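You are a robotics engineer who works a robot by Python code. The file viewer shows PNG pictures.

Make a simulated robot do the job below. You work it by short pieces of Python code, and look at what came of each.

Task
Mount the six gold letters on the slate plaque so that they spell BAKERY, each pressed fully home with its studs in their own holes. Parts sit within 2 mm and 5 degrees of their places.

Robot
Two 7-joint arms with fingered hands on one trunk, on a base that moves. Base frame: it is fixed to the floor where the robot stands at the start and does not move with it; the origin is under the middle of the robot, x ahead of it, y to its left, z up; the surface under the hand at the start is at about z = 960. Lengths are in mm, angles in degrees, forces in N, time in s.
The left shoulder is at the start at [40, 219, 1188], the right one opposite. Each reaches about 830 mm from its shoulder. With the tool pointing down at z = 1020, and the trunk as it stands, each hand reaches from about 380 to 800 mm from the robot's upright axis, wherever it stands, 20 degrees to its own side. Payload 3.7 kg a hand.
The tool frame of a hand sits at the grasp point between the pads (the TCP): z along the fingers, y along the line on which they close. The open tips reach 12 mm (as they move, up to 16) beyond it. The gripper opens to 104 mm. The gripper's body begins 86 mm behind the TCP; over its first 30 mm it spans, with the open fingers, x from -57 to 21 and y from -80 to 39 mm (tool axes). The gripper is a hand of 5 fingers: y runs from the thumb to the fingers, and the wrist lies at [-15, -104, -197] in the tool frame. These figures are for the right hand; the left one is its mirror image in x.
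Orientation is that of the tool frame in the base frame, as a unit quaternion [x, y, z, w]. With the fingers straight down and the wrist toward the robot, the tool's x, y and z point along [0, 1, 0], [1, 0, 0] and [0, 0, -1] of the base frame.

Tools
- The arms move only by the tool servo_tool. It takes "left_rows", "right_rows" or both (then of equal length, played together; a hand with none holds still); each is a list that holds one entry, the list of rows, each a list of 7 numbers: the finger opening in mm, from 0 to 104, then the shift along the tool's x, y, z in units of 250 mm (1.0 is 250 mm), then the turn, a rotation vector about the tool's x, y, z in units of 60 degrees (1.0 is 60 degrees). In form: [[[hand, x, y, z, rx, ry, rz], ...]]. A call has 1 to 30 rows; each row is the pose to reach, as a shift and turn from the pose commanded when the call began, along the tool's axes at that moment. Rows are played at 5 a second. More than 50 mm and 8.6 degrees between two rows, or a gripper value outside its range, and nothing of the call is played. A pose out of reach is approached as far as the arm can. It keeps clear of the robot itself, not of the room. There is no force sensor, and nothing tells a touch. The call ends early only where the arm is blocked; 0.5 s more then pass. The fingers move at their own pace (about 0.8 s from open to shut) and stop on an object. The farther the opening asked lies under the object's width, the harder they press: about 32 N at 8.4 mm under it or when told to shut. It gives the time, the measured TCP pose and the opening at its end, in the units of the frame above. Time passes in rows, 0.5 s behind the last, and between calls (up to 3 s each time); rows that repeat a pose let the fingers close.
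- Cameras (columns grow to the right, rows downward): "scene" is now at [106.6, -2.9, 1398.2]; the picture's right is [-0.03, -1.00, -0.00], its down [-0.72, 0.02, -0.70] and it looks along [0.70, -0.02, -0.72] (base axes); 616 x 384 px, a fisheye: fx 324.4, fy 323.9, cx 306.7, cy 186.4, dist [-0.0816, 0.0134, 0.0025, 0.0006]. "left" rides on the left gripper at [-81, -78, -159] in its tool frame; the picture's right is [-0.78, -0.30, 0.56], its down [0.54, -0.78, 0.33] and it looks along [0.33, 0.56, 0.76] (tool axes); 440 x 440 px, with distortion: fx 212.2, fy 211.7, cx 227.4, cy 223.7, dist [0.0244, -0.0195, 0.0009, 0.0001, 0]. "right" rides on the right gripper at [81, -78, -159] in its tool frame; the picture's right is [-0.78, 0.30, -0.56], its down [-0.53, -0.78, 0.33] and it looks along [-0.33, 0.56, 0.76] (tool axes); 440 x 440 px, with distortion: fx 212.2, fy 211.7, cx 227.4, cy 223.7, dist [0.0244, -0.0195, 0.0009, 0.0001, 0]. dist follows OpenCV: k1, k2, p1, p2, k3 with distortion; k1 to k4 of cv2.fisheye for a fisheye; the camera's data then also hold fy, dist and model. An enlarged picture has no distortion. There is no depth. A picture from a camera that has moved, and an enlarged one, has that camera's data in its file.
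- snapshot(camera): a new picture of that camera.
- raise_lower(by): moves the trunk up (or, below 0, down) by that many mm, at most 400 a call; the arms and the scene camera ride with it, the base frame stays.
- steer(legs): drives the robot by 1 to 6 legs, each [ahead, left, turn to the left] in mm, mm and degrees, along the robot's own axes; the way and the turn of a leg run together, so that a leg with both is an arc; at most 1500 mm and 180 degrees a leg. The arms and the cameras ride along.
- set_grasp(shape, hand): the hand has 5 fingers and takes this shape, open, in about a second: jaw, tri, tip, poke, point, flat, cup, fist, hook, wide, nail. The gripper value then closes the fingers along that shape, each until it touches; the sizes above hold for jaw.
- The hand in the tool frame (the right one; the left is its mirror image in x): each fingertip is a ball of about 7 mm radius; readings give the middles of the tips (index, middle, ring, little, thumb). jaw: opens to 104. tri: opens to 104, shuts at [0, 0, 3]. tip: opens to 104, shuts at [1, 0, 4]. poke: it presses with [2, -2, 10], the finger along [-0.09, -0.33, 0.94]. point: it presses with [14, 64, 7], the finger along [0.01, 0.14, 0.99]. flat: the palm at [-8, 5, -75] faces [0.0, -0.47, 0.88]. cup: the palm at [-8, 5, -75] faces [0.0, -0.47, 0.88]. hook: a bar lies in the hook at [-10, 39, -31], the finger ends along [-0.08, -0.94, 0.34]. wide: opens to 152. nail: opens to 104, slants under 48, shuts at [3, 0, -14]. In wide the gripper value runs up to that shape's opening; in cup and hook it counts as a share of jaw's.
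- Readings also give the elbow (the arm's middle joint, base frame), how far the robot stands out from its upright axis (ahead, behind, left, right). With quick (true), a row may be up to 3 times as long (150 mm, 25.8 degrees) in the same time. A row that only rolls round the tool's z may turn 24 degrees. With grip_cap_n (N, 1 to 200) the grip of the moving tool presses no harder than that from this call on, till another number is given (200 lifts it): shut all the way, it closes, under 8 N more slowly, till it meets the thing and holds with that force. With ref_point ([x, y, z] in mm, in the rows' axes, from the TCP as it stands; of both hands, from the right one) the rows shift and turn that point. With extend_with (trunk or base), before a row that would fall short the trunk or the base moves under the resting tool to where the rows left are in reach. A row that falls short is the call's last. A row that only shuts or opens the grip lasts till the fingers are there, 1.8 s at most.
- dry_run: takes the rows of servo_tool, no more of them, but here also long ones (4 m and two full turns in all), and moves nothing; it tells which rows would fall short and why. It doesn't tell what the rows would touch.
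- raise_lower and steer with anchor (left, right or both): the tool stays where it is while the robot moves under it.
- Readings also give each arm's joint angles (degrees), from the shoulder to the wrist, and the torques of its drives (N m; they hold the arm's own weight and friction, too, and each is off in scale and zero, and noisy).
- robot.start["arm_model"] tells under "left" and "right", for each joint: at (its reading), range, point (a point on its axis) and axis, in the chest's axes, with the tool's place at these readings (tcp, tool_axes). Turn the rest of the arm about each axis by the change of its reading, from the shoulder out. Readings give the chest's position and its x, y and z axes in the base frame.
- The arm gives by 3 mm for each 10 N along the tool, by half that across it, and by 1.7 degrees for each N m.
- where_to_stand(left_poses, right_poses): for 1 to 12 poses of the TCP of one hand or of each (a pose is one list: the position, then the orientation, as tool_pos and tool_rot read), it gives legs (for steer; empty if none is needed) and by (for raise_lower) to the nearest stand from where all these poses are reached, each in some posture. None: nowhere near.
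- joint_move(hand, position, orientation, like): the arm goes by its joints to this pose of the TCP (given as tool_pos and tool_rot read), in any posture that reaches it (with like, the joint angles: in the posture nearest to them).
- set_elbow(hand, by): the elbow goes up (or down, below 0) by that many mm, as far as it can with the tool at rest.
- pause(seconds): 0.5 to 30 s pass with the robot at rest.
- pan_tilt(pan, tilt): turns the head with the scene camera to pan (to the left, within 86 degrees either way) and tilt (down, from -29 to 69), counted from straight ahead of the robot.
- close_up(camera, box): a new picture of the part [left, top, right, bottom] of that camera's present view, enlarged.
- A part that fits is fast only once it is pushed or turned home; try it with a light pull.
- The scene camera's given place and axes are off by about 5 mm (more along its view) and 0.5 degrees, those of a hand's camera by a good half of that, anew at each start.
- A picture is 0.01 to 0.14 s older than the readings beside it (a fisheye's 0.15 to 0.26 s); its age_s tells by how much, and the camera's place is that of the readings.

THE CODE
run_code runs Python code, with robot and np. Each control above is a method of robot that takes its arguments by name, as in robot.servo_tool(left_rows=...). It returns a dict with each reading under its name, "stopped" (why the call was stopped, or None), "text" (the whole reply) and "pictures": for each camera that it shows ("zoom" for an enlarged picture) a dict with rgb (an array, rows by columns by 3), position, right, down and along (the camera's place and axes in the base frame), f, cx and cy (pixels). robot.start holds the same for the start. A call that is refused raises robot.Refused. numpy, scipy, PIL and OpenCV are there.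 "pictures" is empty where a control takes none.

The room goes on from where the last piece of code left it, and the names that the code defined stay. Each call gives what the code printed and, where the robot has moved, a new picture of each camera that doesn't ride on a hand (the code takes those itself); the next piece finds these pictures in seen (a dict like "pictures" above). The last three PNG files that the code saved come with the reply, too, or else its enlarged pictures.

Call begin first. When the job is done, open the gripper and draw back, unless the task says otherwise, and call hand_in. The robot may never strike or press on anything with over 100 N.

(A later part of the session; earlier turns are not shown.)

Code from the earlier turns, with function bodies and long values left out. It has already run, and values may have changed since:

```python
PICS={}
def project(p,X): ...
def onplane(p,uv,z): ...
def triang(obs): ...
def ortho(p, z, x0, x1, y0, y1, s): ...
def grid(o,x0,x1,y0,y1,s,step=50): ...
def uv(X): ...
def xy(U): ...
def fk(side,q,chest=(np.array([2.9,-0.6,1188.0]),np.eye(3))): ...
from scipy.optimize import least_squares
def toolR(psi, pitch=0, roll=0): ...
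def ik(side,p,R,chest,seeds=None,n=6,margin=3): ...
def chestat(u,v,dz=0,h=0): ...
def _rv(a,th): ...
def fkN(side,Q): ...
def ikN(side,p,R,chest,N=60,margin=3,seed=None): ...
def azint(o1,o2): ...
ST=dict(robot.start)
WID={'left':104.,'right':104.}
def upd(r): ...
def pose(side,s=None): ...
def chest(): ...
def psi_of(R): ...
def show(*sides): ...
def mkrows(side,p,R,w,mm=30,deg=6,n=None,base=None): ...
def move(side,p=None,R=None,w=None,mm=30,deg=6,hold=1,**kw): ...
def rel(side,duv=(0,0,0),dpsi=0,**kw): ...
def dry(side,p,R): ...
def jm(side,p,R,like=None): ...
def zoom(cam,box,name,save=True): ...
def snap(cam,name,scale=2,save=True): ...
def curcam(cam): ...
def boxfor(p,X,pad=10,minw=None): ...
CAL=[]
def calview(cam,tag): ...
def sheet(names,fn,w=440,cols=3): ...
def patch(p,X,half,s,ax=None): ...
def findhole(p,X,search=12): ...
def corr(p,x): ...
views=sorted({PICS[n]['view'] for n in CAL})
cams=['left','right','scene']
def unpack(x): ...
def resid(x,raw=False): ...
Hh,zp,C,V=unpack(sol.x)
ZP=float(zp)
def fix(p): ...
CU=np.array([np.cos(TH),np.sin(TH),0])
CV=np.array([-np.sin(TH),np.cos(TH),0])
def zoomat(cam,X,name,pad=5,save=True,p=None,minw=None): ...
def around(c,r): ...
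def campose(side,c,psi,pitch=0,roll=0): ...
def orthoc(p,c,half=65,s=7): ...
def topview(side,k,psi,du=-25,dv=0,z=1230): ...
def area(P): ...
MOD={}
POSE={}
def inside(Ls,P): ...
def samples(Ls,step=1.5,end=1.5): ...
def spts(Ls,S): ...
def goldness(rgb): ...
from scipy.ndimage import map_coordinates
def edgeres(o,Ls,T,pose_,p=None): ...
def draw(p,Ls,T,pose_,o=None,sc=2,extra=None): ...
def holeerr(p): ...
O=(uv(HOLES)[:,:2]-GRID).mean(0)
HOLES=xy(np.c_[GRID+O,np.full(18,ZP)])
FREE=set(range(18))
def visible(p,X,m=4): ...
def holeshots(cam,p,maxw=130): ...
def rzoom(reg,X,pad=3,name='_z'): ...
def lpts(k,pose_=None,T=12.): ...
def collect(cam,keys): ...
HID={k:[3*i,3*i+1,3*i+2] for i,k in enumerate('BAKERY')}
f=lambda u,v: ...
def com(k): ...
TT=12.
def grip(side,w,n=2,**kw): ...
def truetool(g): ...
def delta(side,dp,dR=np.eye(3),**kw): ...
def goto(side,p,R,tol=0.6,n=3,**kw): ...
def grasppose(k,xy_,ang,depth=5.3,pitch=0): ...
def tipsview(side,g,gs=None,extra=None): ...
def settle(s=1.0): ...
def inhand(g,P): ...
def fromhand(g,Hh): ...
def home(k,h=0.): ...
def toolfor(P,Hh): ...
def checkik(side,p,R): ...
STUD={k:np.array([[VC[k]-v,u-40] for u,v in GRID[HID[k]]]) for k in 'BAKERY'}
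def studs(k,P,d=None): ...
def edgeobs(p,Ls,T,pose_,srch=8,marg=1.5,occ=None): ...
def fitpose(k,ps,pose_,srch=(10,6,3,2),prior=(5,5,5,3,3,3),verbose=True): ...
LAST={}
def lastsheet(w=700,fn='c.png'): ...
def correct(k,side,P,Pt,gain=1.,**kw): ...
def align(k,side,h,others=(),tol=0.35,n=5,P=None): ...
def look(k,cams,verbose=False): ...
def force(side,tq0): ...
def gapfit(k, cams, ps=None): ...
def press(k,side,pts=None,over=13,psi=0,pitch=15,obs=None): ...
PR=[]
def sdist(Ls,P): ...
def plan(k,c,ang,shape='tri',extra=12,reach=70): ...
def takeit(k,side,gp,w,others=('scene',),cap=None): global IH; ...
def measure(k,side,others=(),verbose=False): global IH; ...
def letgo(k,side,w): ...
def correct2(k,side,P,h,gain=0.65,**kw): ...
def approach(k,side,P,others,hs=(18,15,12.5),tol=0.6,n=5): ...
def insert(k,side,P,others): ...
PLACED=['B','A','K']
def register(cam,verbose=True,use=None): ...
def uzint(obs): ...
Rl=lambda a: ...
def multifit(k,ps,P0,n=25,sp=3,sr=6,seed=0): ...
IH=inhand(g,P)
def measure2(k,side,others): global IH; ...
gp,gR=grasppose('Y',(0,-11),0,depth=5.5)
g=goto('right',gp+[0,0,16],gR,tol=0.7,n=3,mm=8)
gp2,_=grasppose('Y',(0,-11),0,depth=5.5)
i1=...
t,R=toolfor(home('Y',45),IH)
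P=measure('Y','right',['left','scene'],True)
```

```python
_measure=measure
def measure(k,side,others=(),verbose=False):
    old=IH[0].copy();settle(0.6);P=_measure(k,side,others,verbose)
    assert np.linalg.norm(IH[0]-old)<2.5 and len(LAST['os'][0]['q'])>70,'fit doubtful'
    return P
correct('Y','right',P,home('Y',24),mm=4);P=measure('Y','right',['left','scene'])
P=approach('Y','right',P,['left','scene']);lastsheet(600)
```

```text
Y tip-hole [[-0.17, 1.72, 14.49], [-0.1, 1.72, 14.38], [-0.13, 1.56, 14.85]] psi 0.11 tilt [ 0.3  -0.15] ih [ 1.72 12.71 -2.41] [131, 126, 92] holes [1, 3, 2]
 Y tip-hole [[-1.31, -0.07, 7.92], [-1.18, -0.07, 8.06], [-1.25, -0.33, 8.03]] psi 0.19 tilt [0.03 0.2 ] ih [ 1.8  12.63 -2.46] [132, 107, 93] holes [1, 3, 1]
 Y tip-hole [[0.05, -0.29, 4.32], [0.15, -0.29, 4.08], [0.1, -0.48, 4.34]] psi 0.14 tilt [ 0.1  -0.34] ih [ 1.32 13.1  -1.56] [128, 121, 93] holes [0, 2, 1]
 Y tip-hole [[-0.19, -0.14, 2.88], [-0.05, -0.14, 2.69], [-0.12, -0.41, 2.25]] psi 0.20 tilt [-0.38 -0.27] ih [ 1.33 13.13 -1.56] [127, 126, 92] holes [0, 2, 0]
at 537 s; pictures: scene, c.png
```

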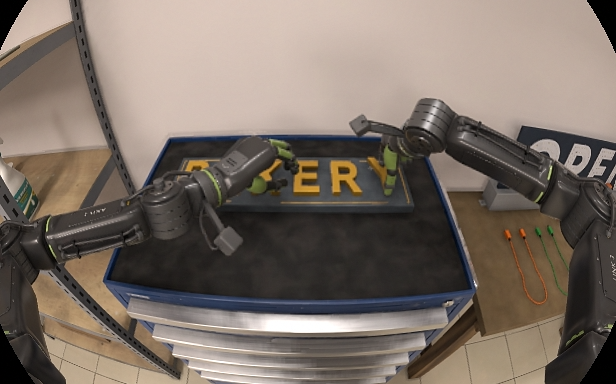

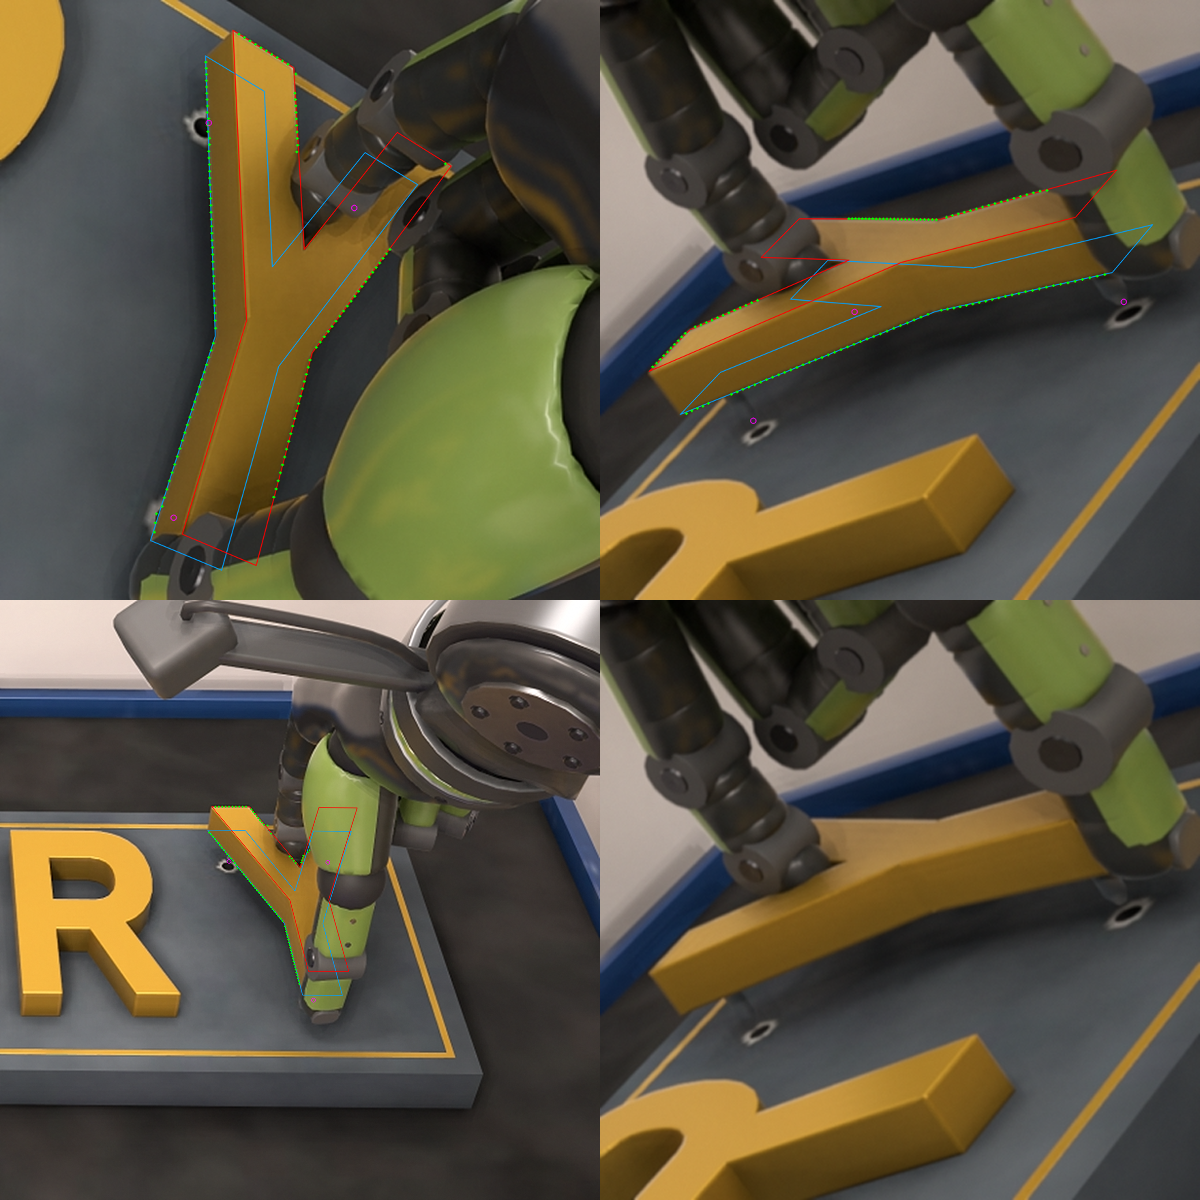

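```python
rel('right',(0,0,-5.5),mm=1.2,hold=3);P=measure('Y','right',['left','scene']);d=(studs('Y',P)-HOLES[HID['Y']])[:,2]
if d.max()<-1.5:
    rel('right',(0,0,-(5.8+d.mean())),mm=1.2,hold=3);P=measure('Y','right',['left','scene'])
lastsheet(600)
```

```text
Y tip-hole [[-1.19, 0.46, -1.18], [-1.23, 0.46, -0.56], [-1.21, 0.55, -1.29]] psi -0.06 tilt [-0.3   0.89] ih [ 1.99 12.15 -2.83] [121, 141, 91] holes [0, 0, 0]
at 539 s; pictures: scene, c.png
```

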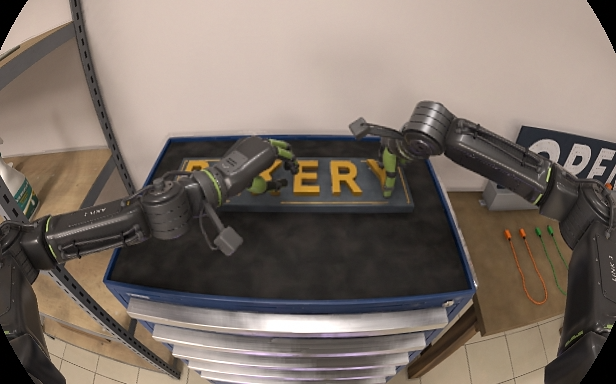

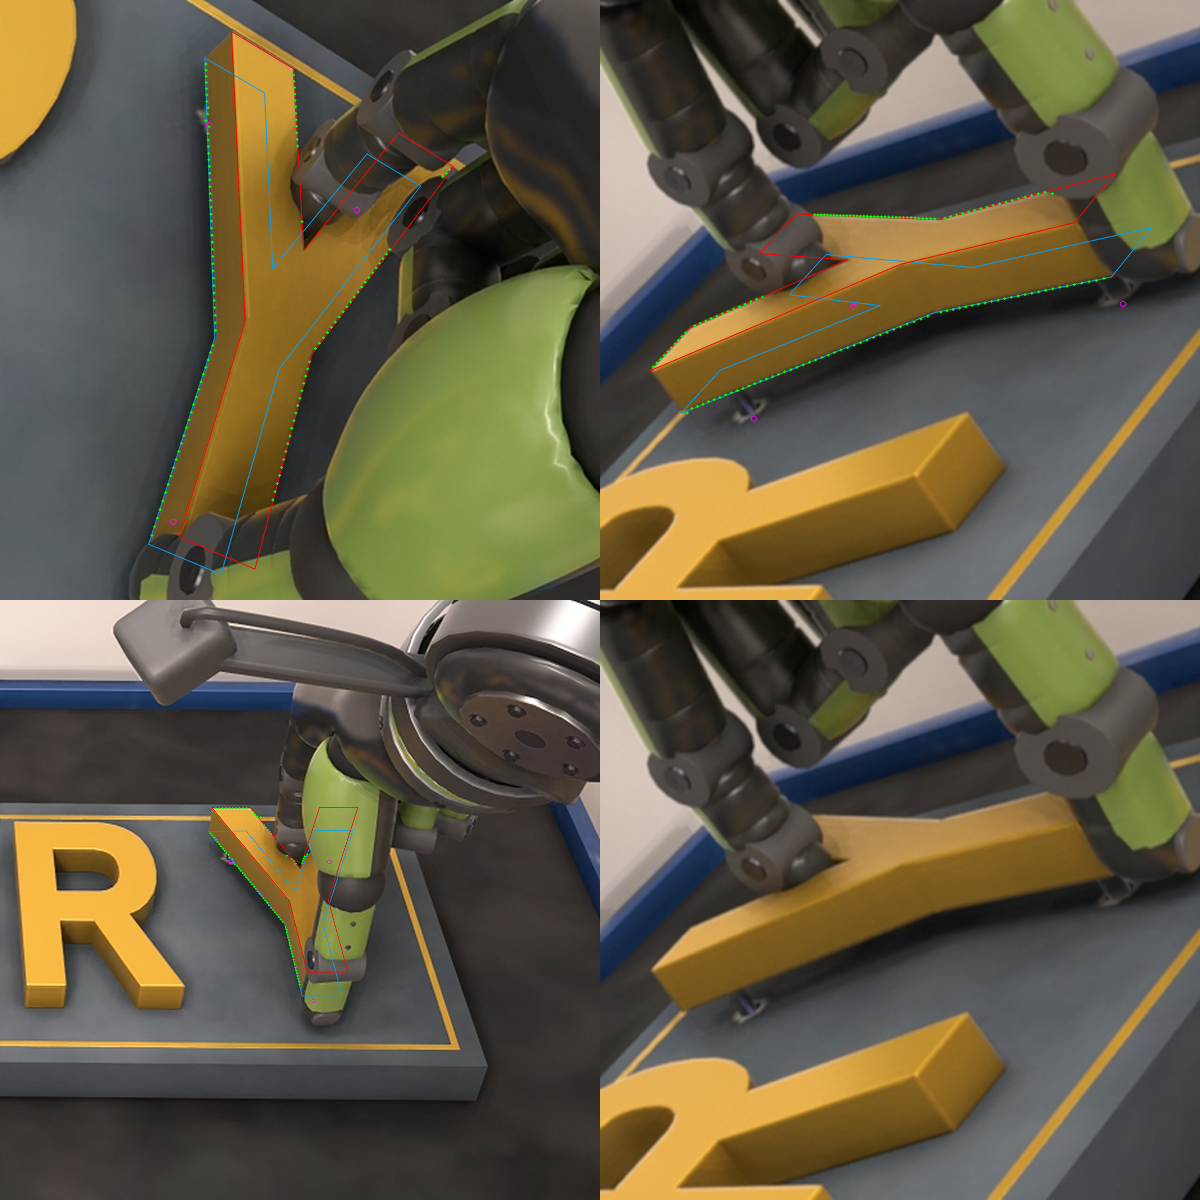

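```python
tq=np.array(ST['right_joint torques']);rel('right',(0,0,-3.2),mm=1.0,hold=3);P=measure('Y','right',['left','scene']);print(force('right',tq));lastsheet(600)
```

```text
Y tip-hole [[-0.37, 0.19, -3.98], [-0.45, 0.2, -3.02], [-0.41, 0.33, -3.99]] psi -0.10 tilt [-0.35  1.38] ih [ 2.06 12.38 -2.99] [132, 122, 90] holes [0, 0, 0]
[-0.04  0.51 -0.58]
at 542 s; pictures: scene, c.png
```

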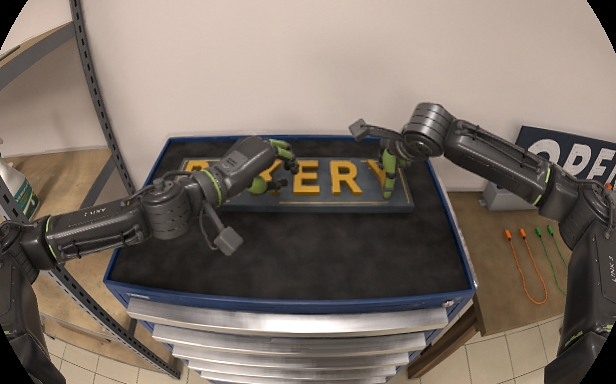

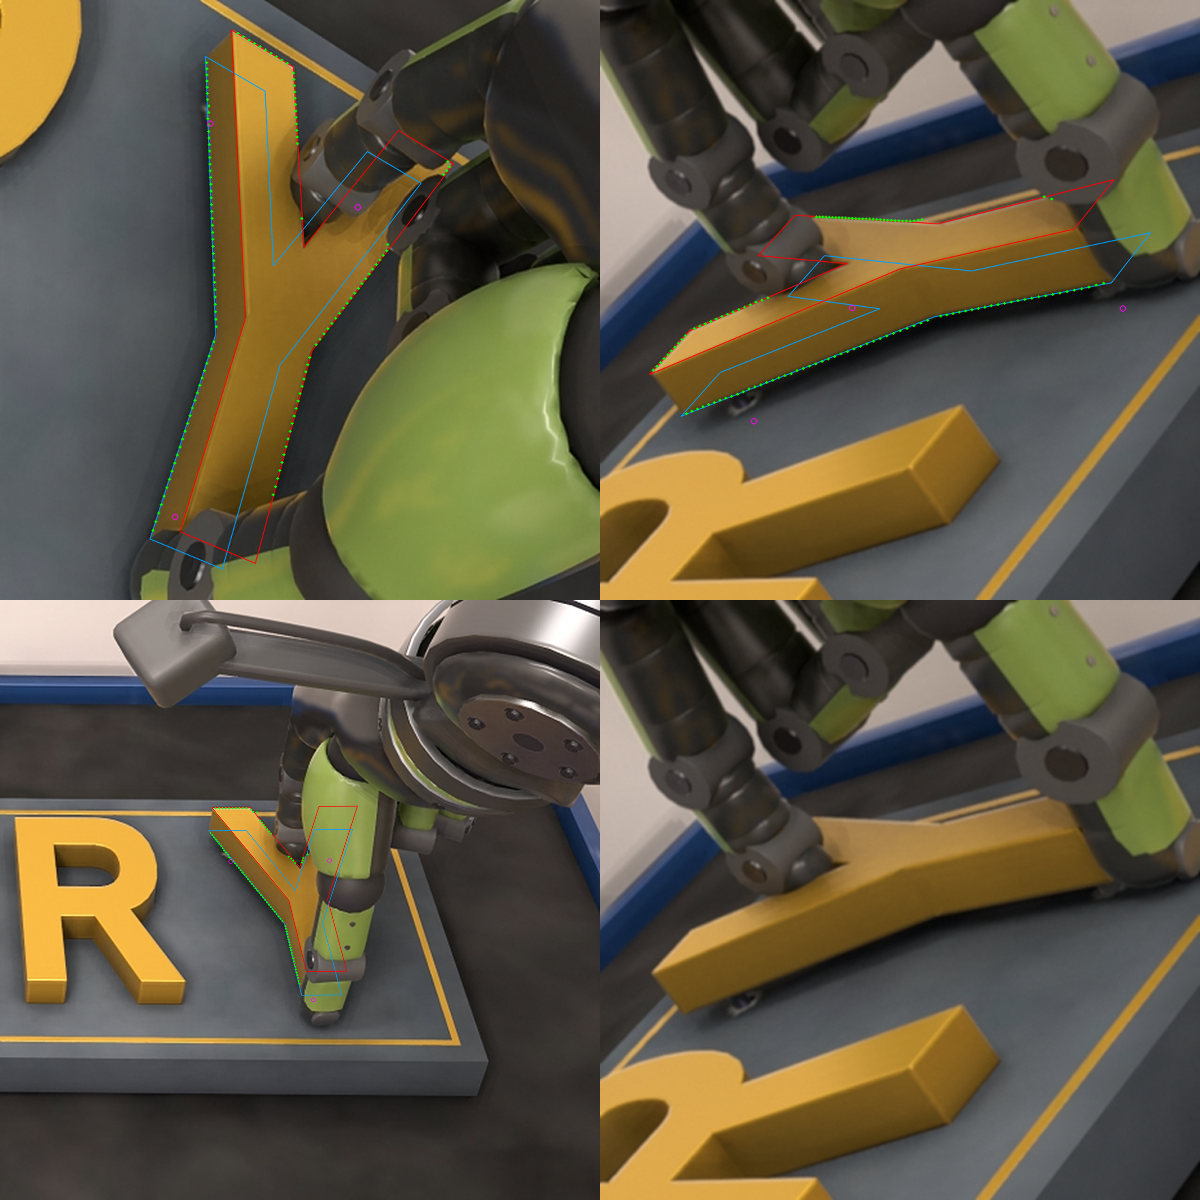

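```python
rel('right',(0,0,-2.5),mm=1.0,hold=3);P=measure('Y','right',['left','scene']);print(force('right',tq))
rows=[[float(a),0,0,0,0,0,0] for a in (66,69,72,75,79,83,87,91,91,91)];WID['right']=91.;upd(robot.servo_tool(right_rows=[rows]))
for i in HID['Y']: FREE.discard(i)
POSE['Y']=home('Y');i0=gapfit('Y',['left'])[0]['rgb']
rel('right',(0,0,18),mm=4,hold=0);rel('right',(0,0,40),mm=12,hold=2);settle()
ps=gapfit('Y',['left','right','scene']);sheet([i0]+[p['rgb'] for p in ps],'c.png',600,2)
```

```text
Y tip-hole [[-0.25, 0.08, -5.05], [-0.3, 0.09, -3.86], [-0.27, 0.19, -4.71]] psi -0.07 tilt [-0.18  1.7 ] ih [ 2.   12.53 -2.89] [132, 135, 90] holes [0, 0, 0]
[2.2  0.22 2.52]
 gap Y {'left': [0.83, 2.01, 1.08]}
 gap Y {'left': [0.85, 1.98, 1.08], 'right': [0.3, 2.35, 0.23], 'scene': [0.92, 1.85, 0.62]}
at 550 s; pictures: scene, c.png
```

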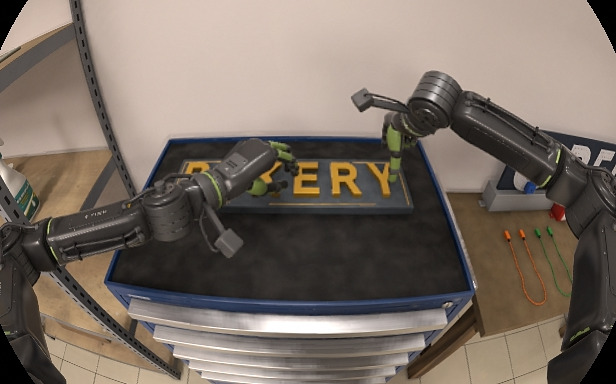

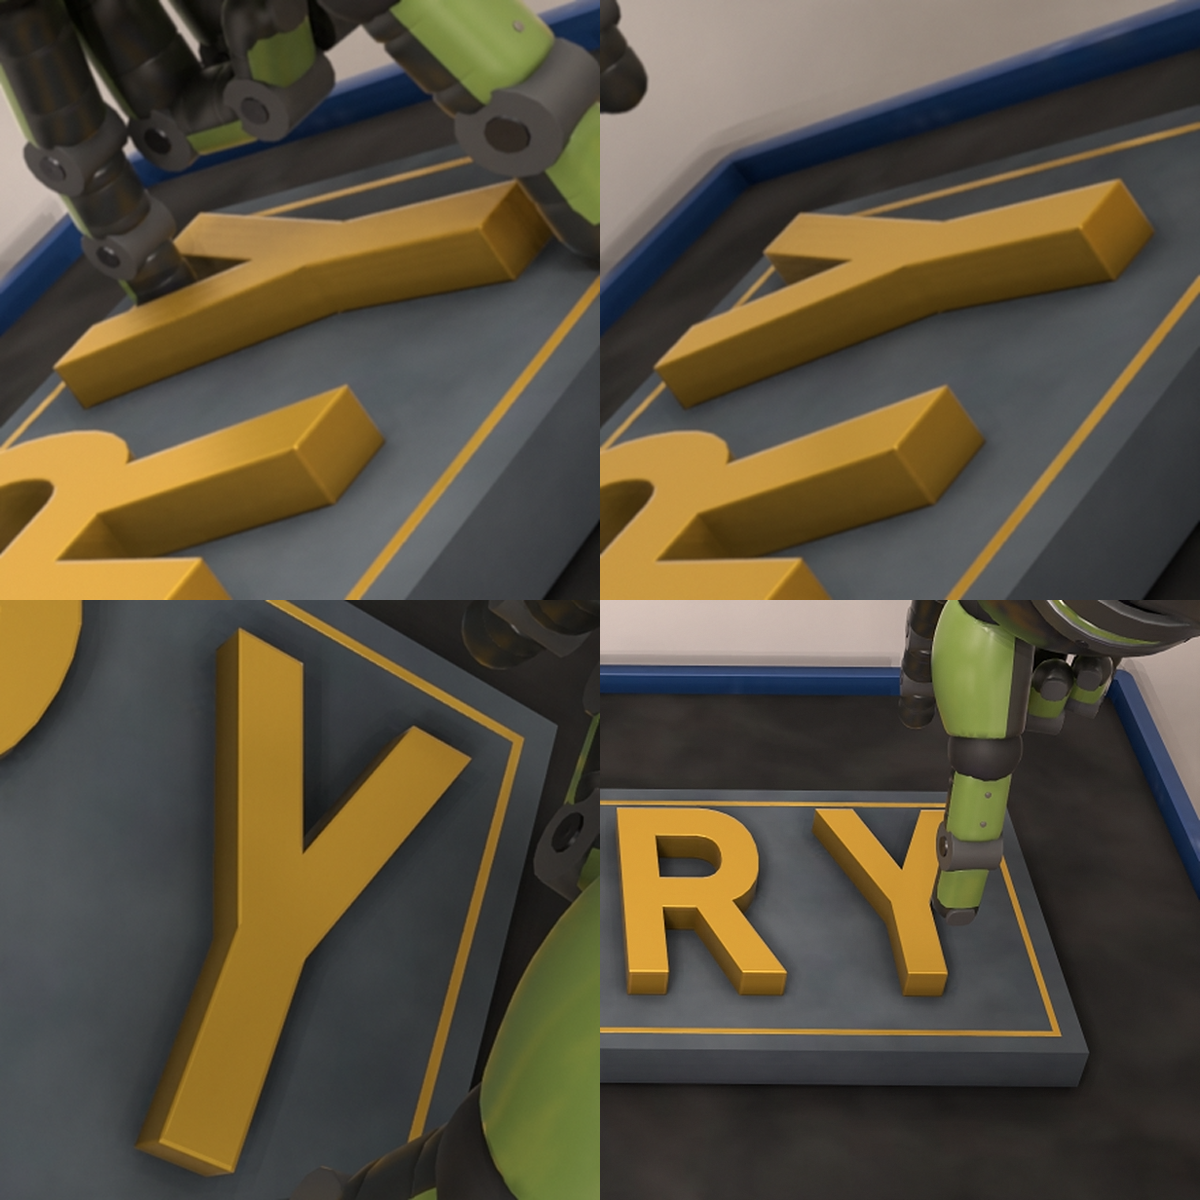

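```python
rel('right',(0,0,15));upd(robot.set_grasp(shape='poke',hand='right'));print(ST['right_fingertips'])
def press(k,side,pts=None,over=16,psi=0,pitch=20,obs=None):
    WID[side]=0.;Hm=home(k);R=toolR(psi,pitch);ball=np.array([-2.4 if side=='left' else 2.4,2.,3.9])
    pts=STUD[k] if pts is None else pts
    for n,xy_ in enumerate(pts):
        c=Hm[0]+Hm[1]@np.r_[xy_,7];tp=c-R@ball
        move(side,tp+[0,0,18],R,mm=15,hold=2);settle(0.7)
        t,Rt=truetool(register(side,False));e=tp-t
        if np.linalg.norm(e+[0,0,18])>7: print('  odd registration, using readings',e);t,Rt=pose(side);e=tp-t
        delta(side,e+[0,0,4],R@Rt.T,mm=4,hold=1);tq=np.array(ST[side+'_joint torques'])
        delta(side,np.array([0,0,-4.-over]),mm=2,hold=3);t,Rt=truetool(register(side,False))
        print('  press',k,xy_,'tip off',uv(t+Rt@np.array(ST[side+'_fingertips'][0])-c),'F',force(side,tq))
        if obs: zz=rzoom(obs,np.r_[lpts(k,Hm),lpts(k,Hm)+[0,0,25]],4);PR.append(zz['rgb'])
        delta(side,np.array([0,0,over+16.]),mm=5,hold=1)
PR=[];press('Y','right',[(16.5,35),(-16.5,35),(0,-33),(0,1)],obs=register('left',False));rel('right',(0,0,30),hold=2);settle()
ps=gapfit('Y',['left','right','scene']);sheet(PR+[p['rgb'] for p in ps[:2]],'c.png',560,3)
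```

```text
[[1.5, 5.5, 4.2], [-8.3, -3.2, -42.3], [-24.9, -6.3, -50.9], [-39.7, -8.2, -55.3], [12.8, 1.4, -37.1]]
  press Y (16.5, 35) tip off [-1.87  0.2  -0.02] F [-2.55 -2.63 19.23]
  press Y (-16.5, 35) tip off [-2.53  0.63 -1.08] F [-4.87 -1.62 20.21]
  press Y (0, -33) tip off [-0.78  0.3   0.9 ] F [-2.44 -2.47 23.64]
  press Y (0, 1) tip off [-2.81  0.02 -0.31] F [-4.37 -2.49 21.18]
 gap Y {'left': [0.55, 1.4, 0.8], 'right': [0.44, 1.65, 0.21], 'scene': [0.87, 0.4, 0.46]}
at 586 s; pictures: scene, c.png
```

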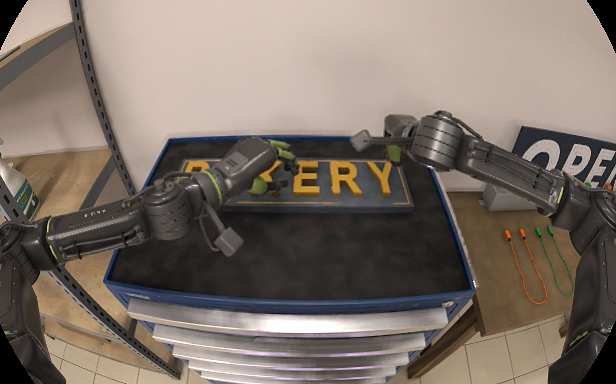

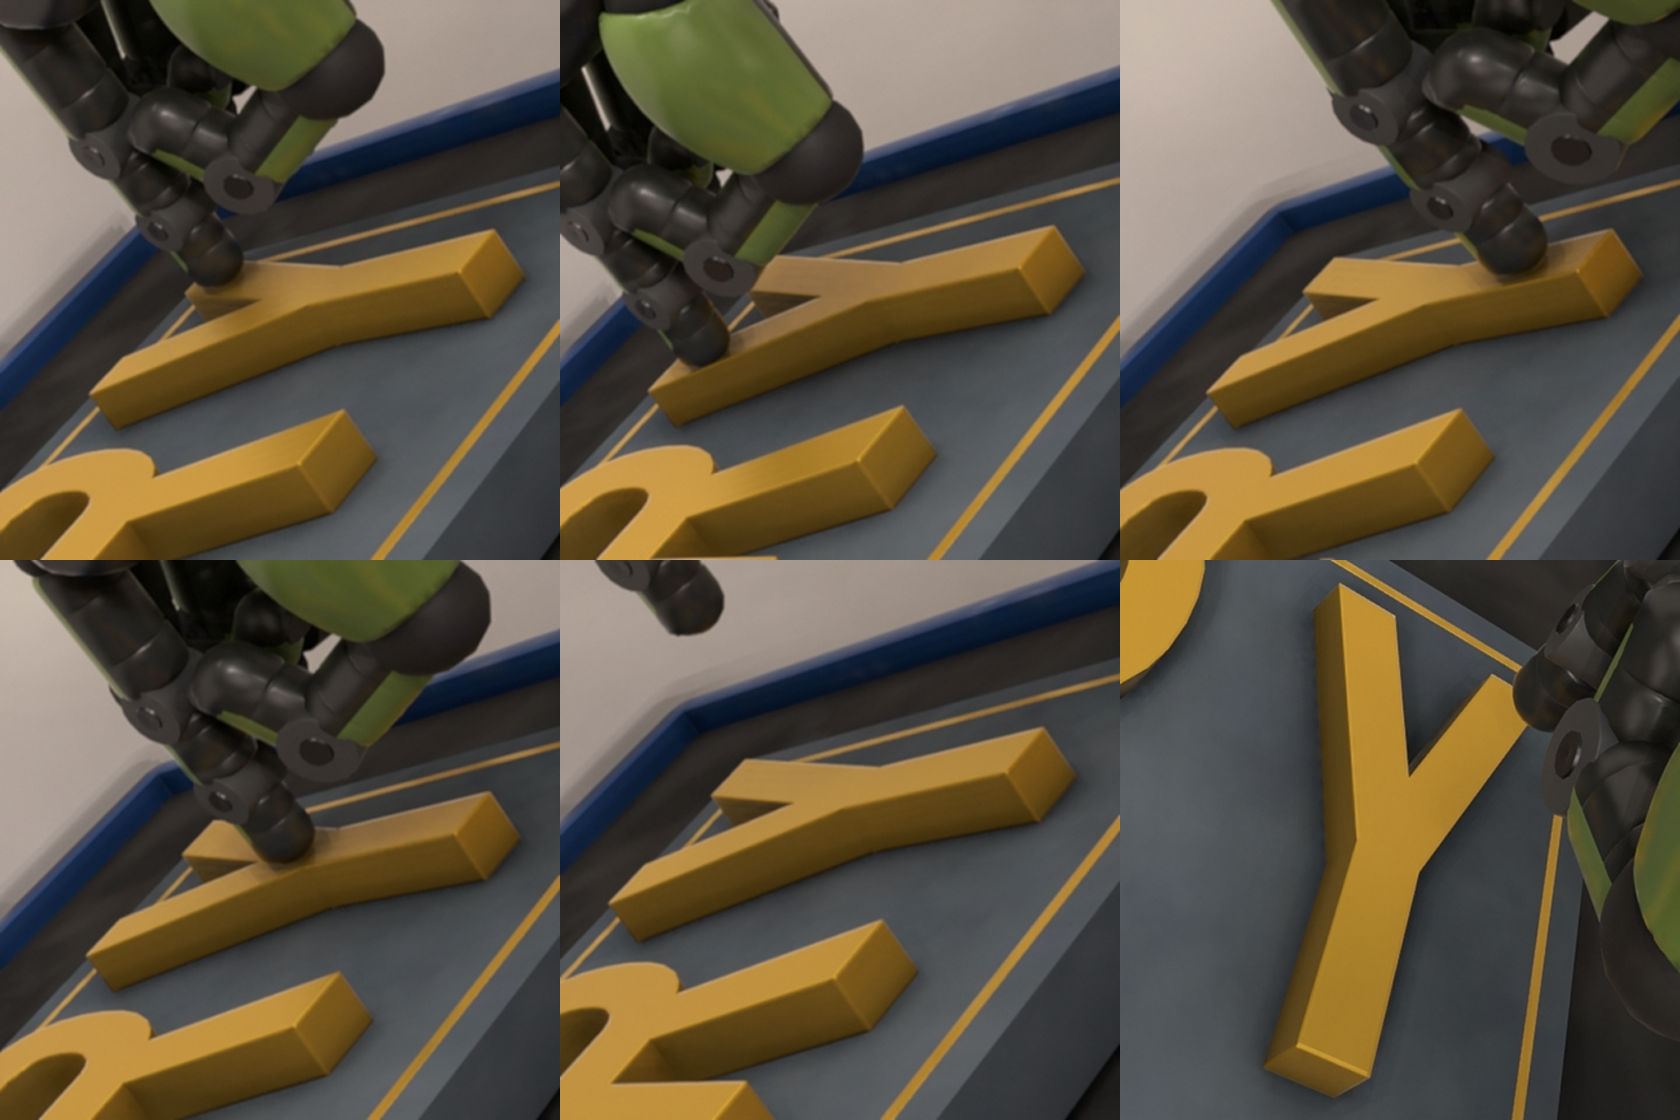

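```python
def ridge(p,X,nrm,srch=3.0):
    # X: points on a line, nrm: in-plane normal; returns observed pixel of gold ridge centre
    ks=np.arange(-srch-3,srch+3.01,0.1);W=(X[:,None]+ks[None,:,None]*nrm).reshape(-1,3);q=project(p,W).reshape(len(X),-1,2);H_,W_=p['rgb'].shape[:2]
    ok=(q.min((1,2))>1)&(q[...,0].max(1)<W_-2)&(q[...,1].max(1)<H_-2)&((X-p['position'])@p['along']>20);out=[]
    for i in np.where(ok)[0]:
        c=np.stack([map_coordinates(p['rgb'][...,ch].astype(np.float32),[q[i,:,1],q[i,:,0]],order=1) for ch in range(3)],-1);g=c[:,0]-c[:,2]
        sm=np.convolve(g,np.ones(15)/15,'same');j=30+sm[30:-30].argmax();a=c[j-30:j-24].mean(0);b=c[j+25:j+31].mean(0)
        if sm[j]<30 or a[0]-a[2]>6 or b[0]-b[2]>6 or abs(a[1]-b[1])>14 or min(a[1],b[1])<40: continue
        r=c[j-24:j+25,0]-(a[0]+b[0])/2;w=np.clip(r/r.max()-0.3,0,0.35);x=(w*ks[j-24:j+25]).sum()/w.sum()
        out.append((i,x,(r>r.max()/2).sum()*0.1))
    return np.array(out).reshape(-1,3)
uc=O[0]+40;vc=O[1]+200
def borderpts(B,z):
    L=[]
    for s,u in ((0,B[0]),(1,B[1])): L.append((xy(np.c_[np.full(120,u),np.linspace(B[2]+8,B[3]-8,120),np.full(120,z)]),CU))
    for s,v in ((2,B[2]),(3,B[3])): L.append((xy(np.c_[np.linspace(B[0]+8,B[1]-8,40),np.full(40,v),np.full(40,z)]),CV))
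    return L
B0=[uc-66.5,uc+66.5,vc-246,vc+246];rows=[]
for n in CAL:
    p=PICS[n];q=corr(p,C[cams.index(p['cam'])]+V[views.index(p['view'])]);o=uv(q['position'])
    for s,(X,nr) in enumerate(borderpts(B0,ZP)):
        r=ridge(q,X,nr,4)
        for i,x,w in r:
            Xu=uv(X[int(i)]);a=0 if s<2 else 1;rows.append((s,x,(Xu[a]-o[a])/(o[2]-ZP),w))
rows=np.array(rows);A=np.c_[np.eye(4)[rows[:,0].astype(int)],rows[:,2]]
s=least_squares(lambda x:A@x-rows[:,1],np.zeros(5),loss='cauchy',f_scale=0.1);print(len(rows),np.bincount(rows[:,0].astype(int)),s.x,np.median(np.abs(s.fun)),np.median(rows[:,3]))
BORD=np.array(B0)+s.x[:4];ZB=ZP+s.x[4];print(BORD,ZB,(BORD[0]+BORD[1])/2-uc,(BORD[2]+BORD[3])/2-vc)
```

```text
1592 [356 988 136 112] [ 0.59 -0.78 -0.01 -0.1   0.03] 0.0412887399901099 2.7
[ 586.45  718.07 -135.87  356.03] 979.437841392384 -0.0954011179767349 -0.05637308830598897
at 586 s; pictures: none, as the robot has not moved
```

```python
def register(cam,verbose=True,use=None):
    p=fix(curcam(cam));L=borderpts(BORD,ZB);allX=np.vstack([X for X,_ in L]);vis=visible(p,allX,6);q=project(p,allX);zs=[];left=vis.copy();w=130
    while left.sum()>12 and len(zs)<7:
        cand=q[left];cs=cand[::4];cnt=[(np.abs(cand-c).max(1)<w*0.45).sum() for c in cs]
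        c=cs[int(np.argmax(cnt))];inn=left&(np.abs(q-c).max(1)<w*0.45);zs.append(fix(zoomat(cam,allX[inn],'_h',pad=6,save=False,p=p)));left&=~inn
    x0=np.array([-3.6,-2.2,3,.12,-.02,.13]) if cam=='scene' else np.zeros(6);x=x0.copy();obs=[]
    for sr in (5,1.5):
        obs=[]
        for z in zs:
            zc=corr(z,x)
            for s,(X,nr) in enumerate(L):
                r=ridge(zc,X,nr,sr);r=r[(r[:,2]>1.8)&(r[:,2]<4.2)]
                if len(r)>=3: I=r[:,0].astype(int);obs.append((z,project(zc,X[I]+r[:,1:2]*nr),nr,float(X[0]@nr),s))
        f=lambda x:np.concatenate([(onplane(corr(z,x),qq,ZB)@nr-c)/0.25 for z,qq,nr,c,s in obs]+[(x-x0)/[2,2,2,.2,.2,.2]])
        sol=least_squares(f,x,loss='soft_l1',f_scale=1.0,x_scale=[1,1,1,.1,.1,.1]);x=sol.x
    n=[sum(len(o[1]) for o in obs if o[4]==s) for s in range(4)]
    if verbose: print(' reg',cam,n,x,'med mm %.2f'%(np.median(np.abs(sol.fun[:-6]))*0.25 if obs else -1))
    return dict(cam=cam,x=x,p=corr(p,x),obs=[],n=n)
PLACED.append('Y')
move('right',xy([600,-110,1110]),toolR(10,10),hold=2);settle()
def survey(ks,cams_):
    gs=[register(c) for c in cams_];out={}
    for k in ks:
        ps=[rzoom(g,lpts(k,home(k)),4) for g in gs if visible(g['p'],lpts(k,home(k)),0).mean()>0.7];out[k]=ps
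    return out
def report(k,ps):
    P,os_=fitpose(k,ps,home(k),srch=(8,5,3,2),verbose=False);POSE[k]=P;e=uv(studs(k,P,0)-HOLES[HID[k]])
    print(' %s gap at studs'%k,np.round(e[:,2],2),'xy',np.round(e[:,:2].mean(0),2),'psi %.2f'%psi_of(P[1]),[len(o['q']) for o in os_]);return P,os_
o=survey('ERY',['left','right','scene'])
for k in o: report(k,o[k])
sheet([p['rgb'] for p in o['Y']],'c.png',600,3)
```

```text
reg left [105, 0, 0, 0] [ 0.01  0.05  0.06 -0.   -0.07 -0.11] med mm 0.04
 reg right [60, 112, 40, 0] [-0.37  0.39 -0.04 -0.01  0.05  0.08] med mm 0.01
 reg scene [91, 24, 40, 16] [-3.19 -2.08  2.99  0.11  0.    0.16] med mm 0.06
 E gap at studs [ 0.16 -0.19 -0.58] xy [-0.24 -0.48] psi 0.00 [84, 169, 193]
 R gap at studs [-0.31 -0.26 -0.51] xy [ 0.3  -0.38] psi -0.14 [185, 201, 216]
 Y gap at studs [-0.28 -0.35 -0.38] xy [ 0.76 -0.38] psi -0.09 [134, 148, 168]
at 588 s; pictures: scene, c.png
```

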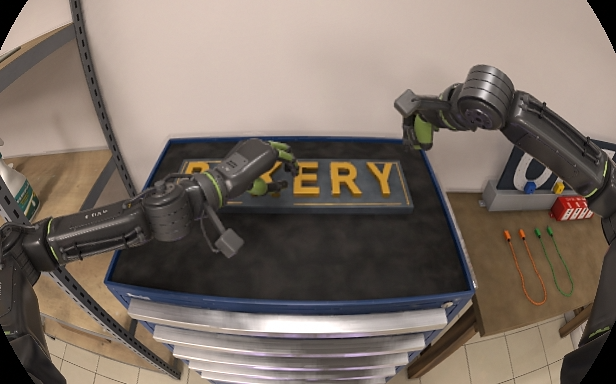

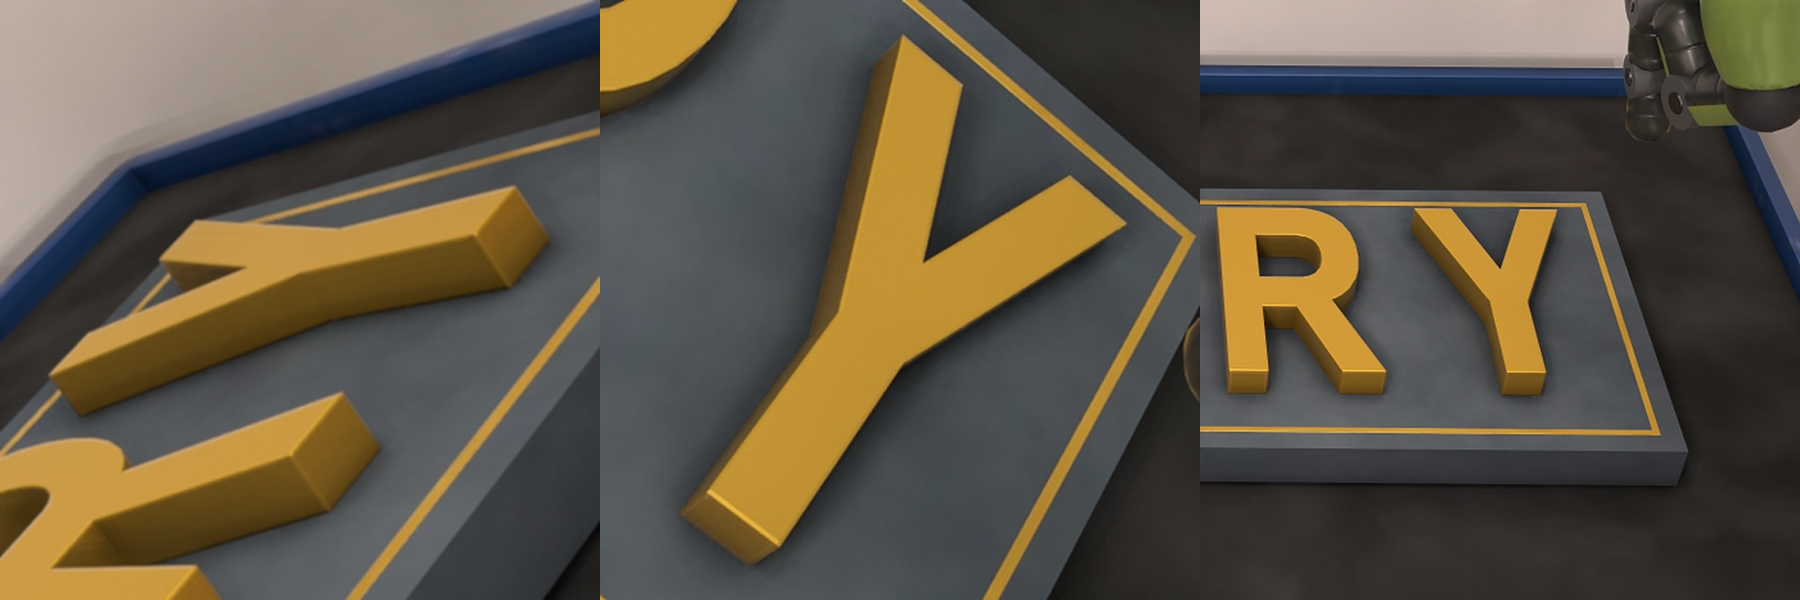

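```python
move('left',xy([585,250,1100]),toolR(-25,30));move('left',xy([590,350,1110]),toolR(-5,20))
press('R','right',[(-21,32),(17.5,19),(-21,-33)],over=15);rel('right',(0,0,10))
press('E','right',[(-16,37),(11,2),(-16,-35)],over=15);rel('right',(0,0,30))
move('right',xy([590,-100,1110]),toolR(10,15),hold=2);show()
```

```text
press R (-21, 32) tip off [-2.64  0.12 -2.09] F [-3.92 -3.15 18.36]
  press R (17.5, 19) tip off [-1.71  1.89  2.1 ] F [-0.7  -2.73 20.07]
  press R (-21, -33) tip off [-3.31  0.7  -0.3 ] F [-3.02 -0.16 20.99]
  press E (-16, 37) tip off [-1.27 -0.19 -0.56] F [-0.95 -0.15 18.33]
  press E (11, 2) tip off [-0.36  1.31  0.1 ] F [-1.55 -0.63 17.99]
  press E (-16, -35) tip off [-1.61 -0.35 -0.05] F [-7.56 -6.26 23.41]
left uvz [ 590.03  348.6  1111.3 ] psi -5.14 zdir [ 33.5  -2.6 -94.2] w 10.8 q [105.  70. -98. 117.  53. -53.  56.] elb [ 210.  579. 1246.]
right uvz [ 591.65 -100.25 1111.1 ] psi 9.94 zdir [ 25.3   4.4 -96.6] w 0.1 q [ 88.  52. -76. 115.  52. -70.  57.] elb [ 297. -388. 1216.]
at 645 s; pictures: scene, 2268_zoom.png, 2269_zoom.png, 2270_zoom.png
```

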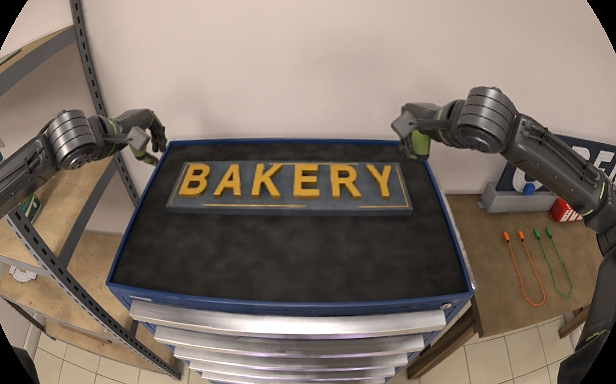

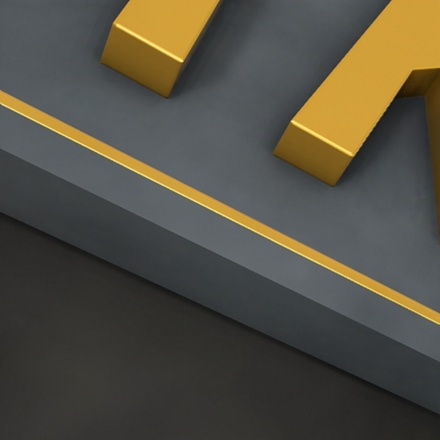

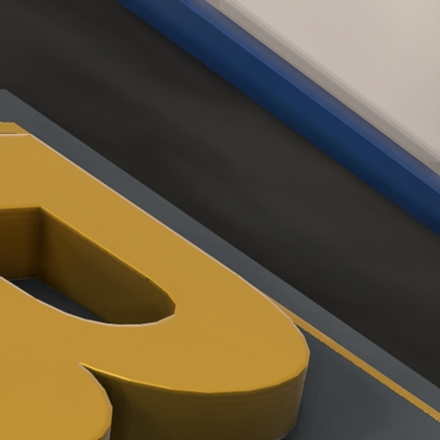

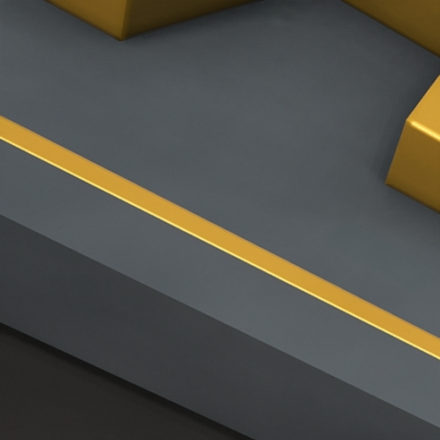

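```python
upd(robot.set_grasp(shape='poke',hand='left'));WID['left']=0.
move('left',xy([640,200,1060]),toolR(0,20))
press('K','left',[(-19,2),(12,37),(15,-35)],over=17);rel('left',(0,0,10))
press('A','left',[(0,38),(12,-12),(-17.5,-27)],over=17);rel('left',(0,0,30))
move('left',xy([590,300,1130]),toolR(-15,5),hold=2);move('right',xy([590,-70,1130]),toolR(15,5),hold=2);settle();show()
o=survey('BAKERY',['left','right','scene'])
for k in o: report(k,o[k])
zoomat('scene',np.vstack([X for X,_ in borderpts(BORD,ZB)]),'fin',pad=14)
```

```text
press K (-19, 2) tip off [-1.85 -0.54 -0.01] F [-4.92  2.67 18.78]
  press K (12, 37) tip off [-1.96  1.76 -0.75] F [-2.16  1.14 17.3 ]
  press K (15, -35) tip off [-1.85 -0.12 -0.14] F [-5.48  2.22 19.18]
  press A (0, 38) tip off [-1.8   0.3  -0.97] F [-3.16  3.14 17.18]
  press A (12, -12) tip off [-2.14  0.57 -0.78] F [-2.33  0.9  16.82]
  press A (-17.5, -27) tip off [-1.64 -0.61 -0.4 ] F [-2.66  2.82 18.27]
left uvz [ 588.57  300.6  1129.5 ] psi -14.87 zdir [  8.3  -2.1 -99.6] w 0.0 q [ 99.  58. -83. 105.  75. -67.  36.] elb [ 268.  545. 1252.]
right uvz [ 590.51  -66.96 1129.1 ] psi 15.24 zdir [  8.5   2.8 -99.6] w 0.1 q [ 94.  44. -76. 105.  66. -76.  48.] elb [ 329. -354. 1242.]
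 reg left [97, 87, 0, 29] [ 0.38  0.1  -0.85 -0.03 -0.02 -0.01] med mm 0.02
 reg right [105, 127, 22, 0] [-0.4   0.15 -0.   -0.    0.02  0.04] med mm 0.02
 reg scene [123, 39, 40, 40] [-3.48 -2.26  2.73  0.12 -0.02  0.12] med mm 0.03
 B gap at studs [0.95 0.86 0.75] xy [-0.37 -0.09] psi 0.03 [153, 170]
 A gap at studs [0.82 0.75 0.44] xy [-0.44  0.21] psi 0.01 [194, 92, 184]
 K gap at studs [0.15 0.19 0.  ] xy [ 0.16 -0.39] psi -0.11 [191, 170, 179]
 E gap at studs [ 0.2  -0.14 -0.48] xy [ 0.27 -0.32] psi 0.08 [191, 160, 249]
 R gap at studs [0.58 0.33 0.32] xy [-0.04 -0.5 ] psi -0.16 [207, 226]
 Y gap at studs [0.36 0.06 0.04] xy [ 0.09 -0.23] psi -0.00 [102, 188]
at 704 s; pictures: scene, fin.png
```

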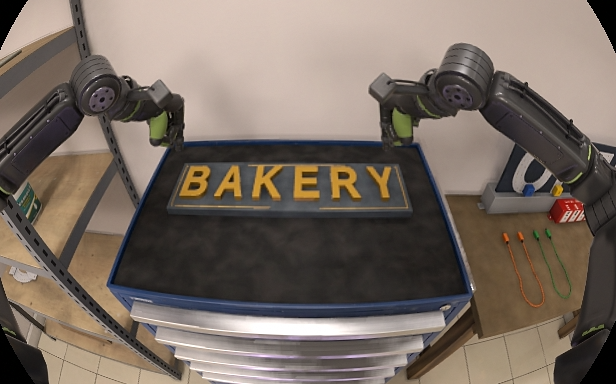

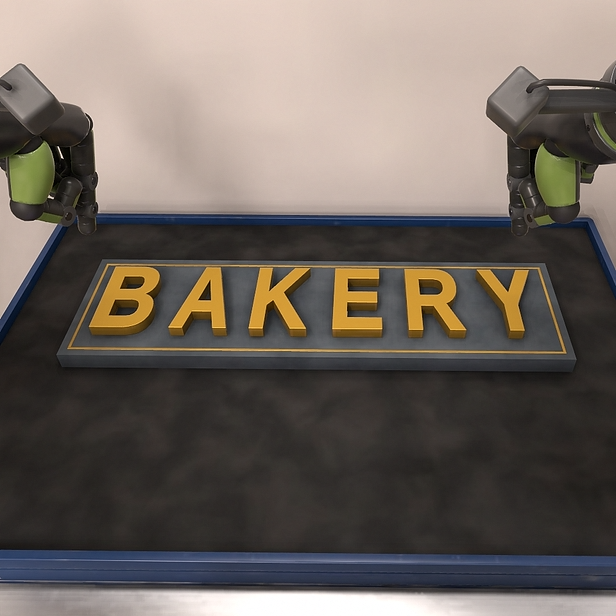

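```python
move('left',xy([590,400,1150]),toolR(-5,10))
move('right',xy([590,20,1100]),toolR(25,35));move('right',xy([600,140,1062]),toolR(38,45),hold=2);settle();show('right')
o1=survey('BAK',['right','scene'])
for k in o1: report(k,o1[k]);gapfit(k,['right'],o1[k][:1])
move('right',xy([590,-40,1062]),toolR(38,45),hold=2);settle()
o2=survey('KER',['right','scene'])
for k in o2: report(k,o2[k]);gapfit(k,['right'],o2[k][:1])
sheet([o1[k][0]['rgb'] for k in 'BAK']+[o2[k][0]['rgb'] for k in 'KER'],'c.png',640,3)
```

```text
right uvz [ 601.86  140.93 1062.2 ] psi 38.03 zdir [ 55.7  43.5 -70.8] w 0.1 q [ 65.  28. -78. 107.  -1. -40.  71.] elb [ 351. -282. 1108.]
 reg right [91, 4, 0, 8] [-1.5   0.94 -0.43  0.05  0.02 -0.19] med mm 0.02
 reg scene [74, 21, 31, 40] [-3.55 -2.22  2.55  0.13 -0.03  0.12] med mm 0.02
 B gap at studs [0.24 0.18 0.05] xy [0.08 0.04] psi 0.01 [142, 180]
 gap B {'right': [0.23, 0.19, 0.08]}
 A gap at studs [0.76 0.62 0.64] xy [-0.78  0.08] psi -0.02 [101, 188]
 gap A {'right': [0.19, 0.29, 0.23]}
 K gap at studs [0.43 0.41 0.39] xy [-0.33 -0.21] psi -0.20 [176, 139]
 gap K {'right': [0.14, 0.04, 0.18]}
 reg right [145, 0, 40, 0] [-0.32  0.19 -0.01  0.01 -0.   -0.05] med mm 0.03
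 reg scene [123, 32, 8, 40] [-3.46 -2.43  2.6   0.14 -0.03  0.1 ] med mm 0.03
 K gap at studs [0.31 0.34 0.23] xy [ 0.07 -0.51] psi -0.21 [145, 180]
 gap K {'right': [0.07, 0.21, 0.24]}
 E gap at studs [0.55 0.37 0.16] xy [-0.03 -0.3 ] psi 0.06 [143, 244]
 gap E {'right': [0.49, 0.41, 0.02]}
 R gap at studs [0.46 0.31 0.23] xy [-0.01 -0.6 ] psi -0.19 [135, 216]
 gap R {'right': [-0.15, 1.21, -0.0]}
at 714 s; pictures: scene, c.png
```

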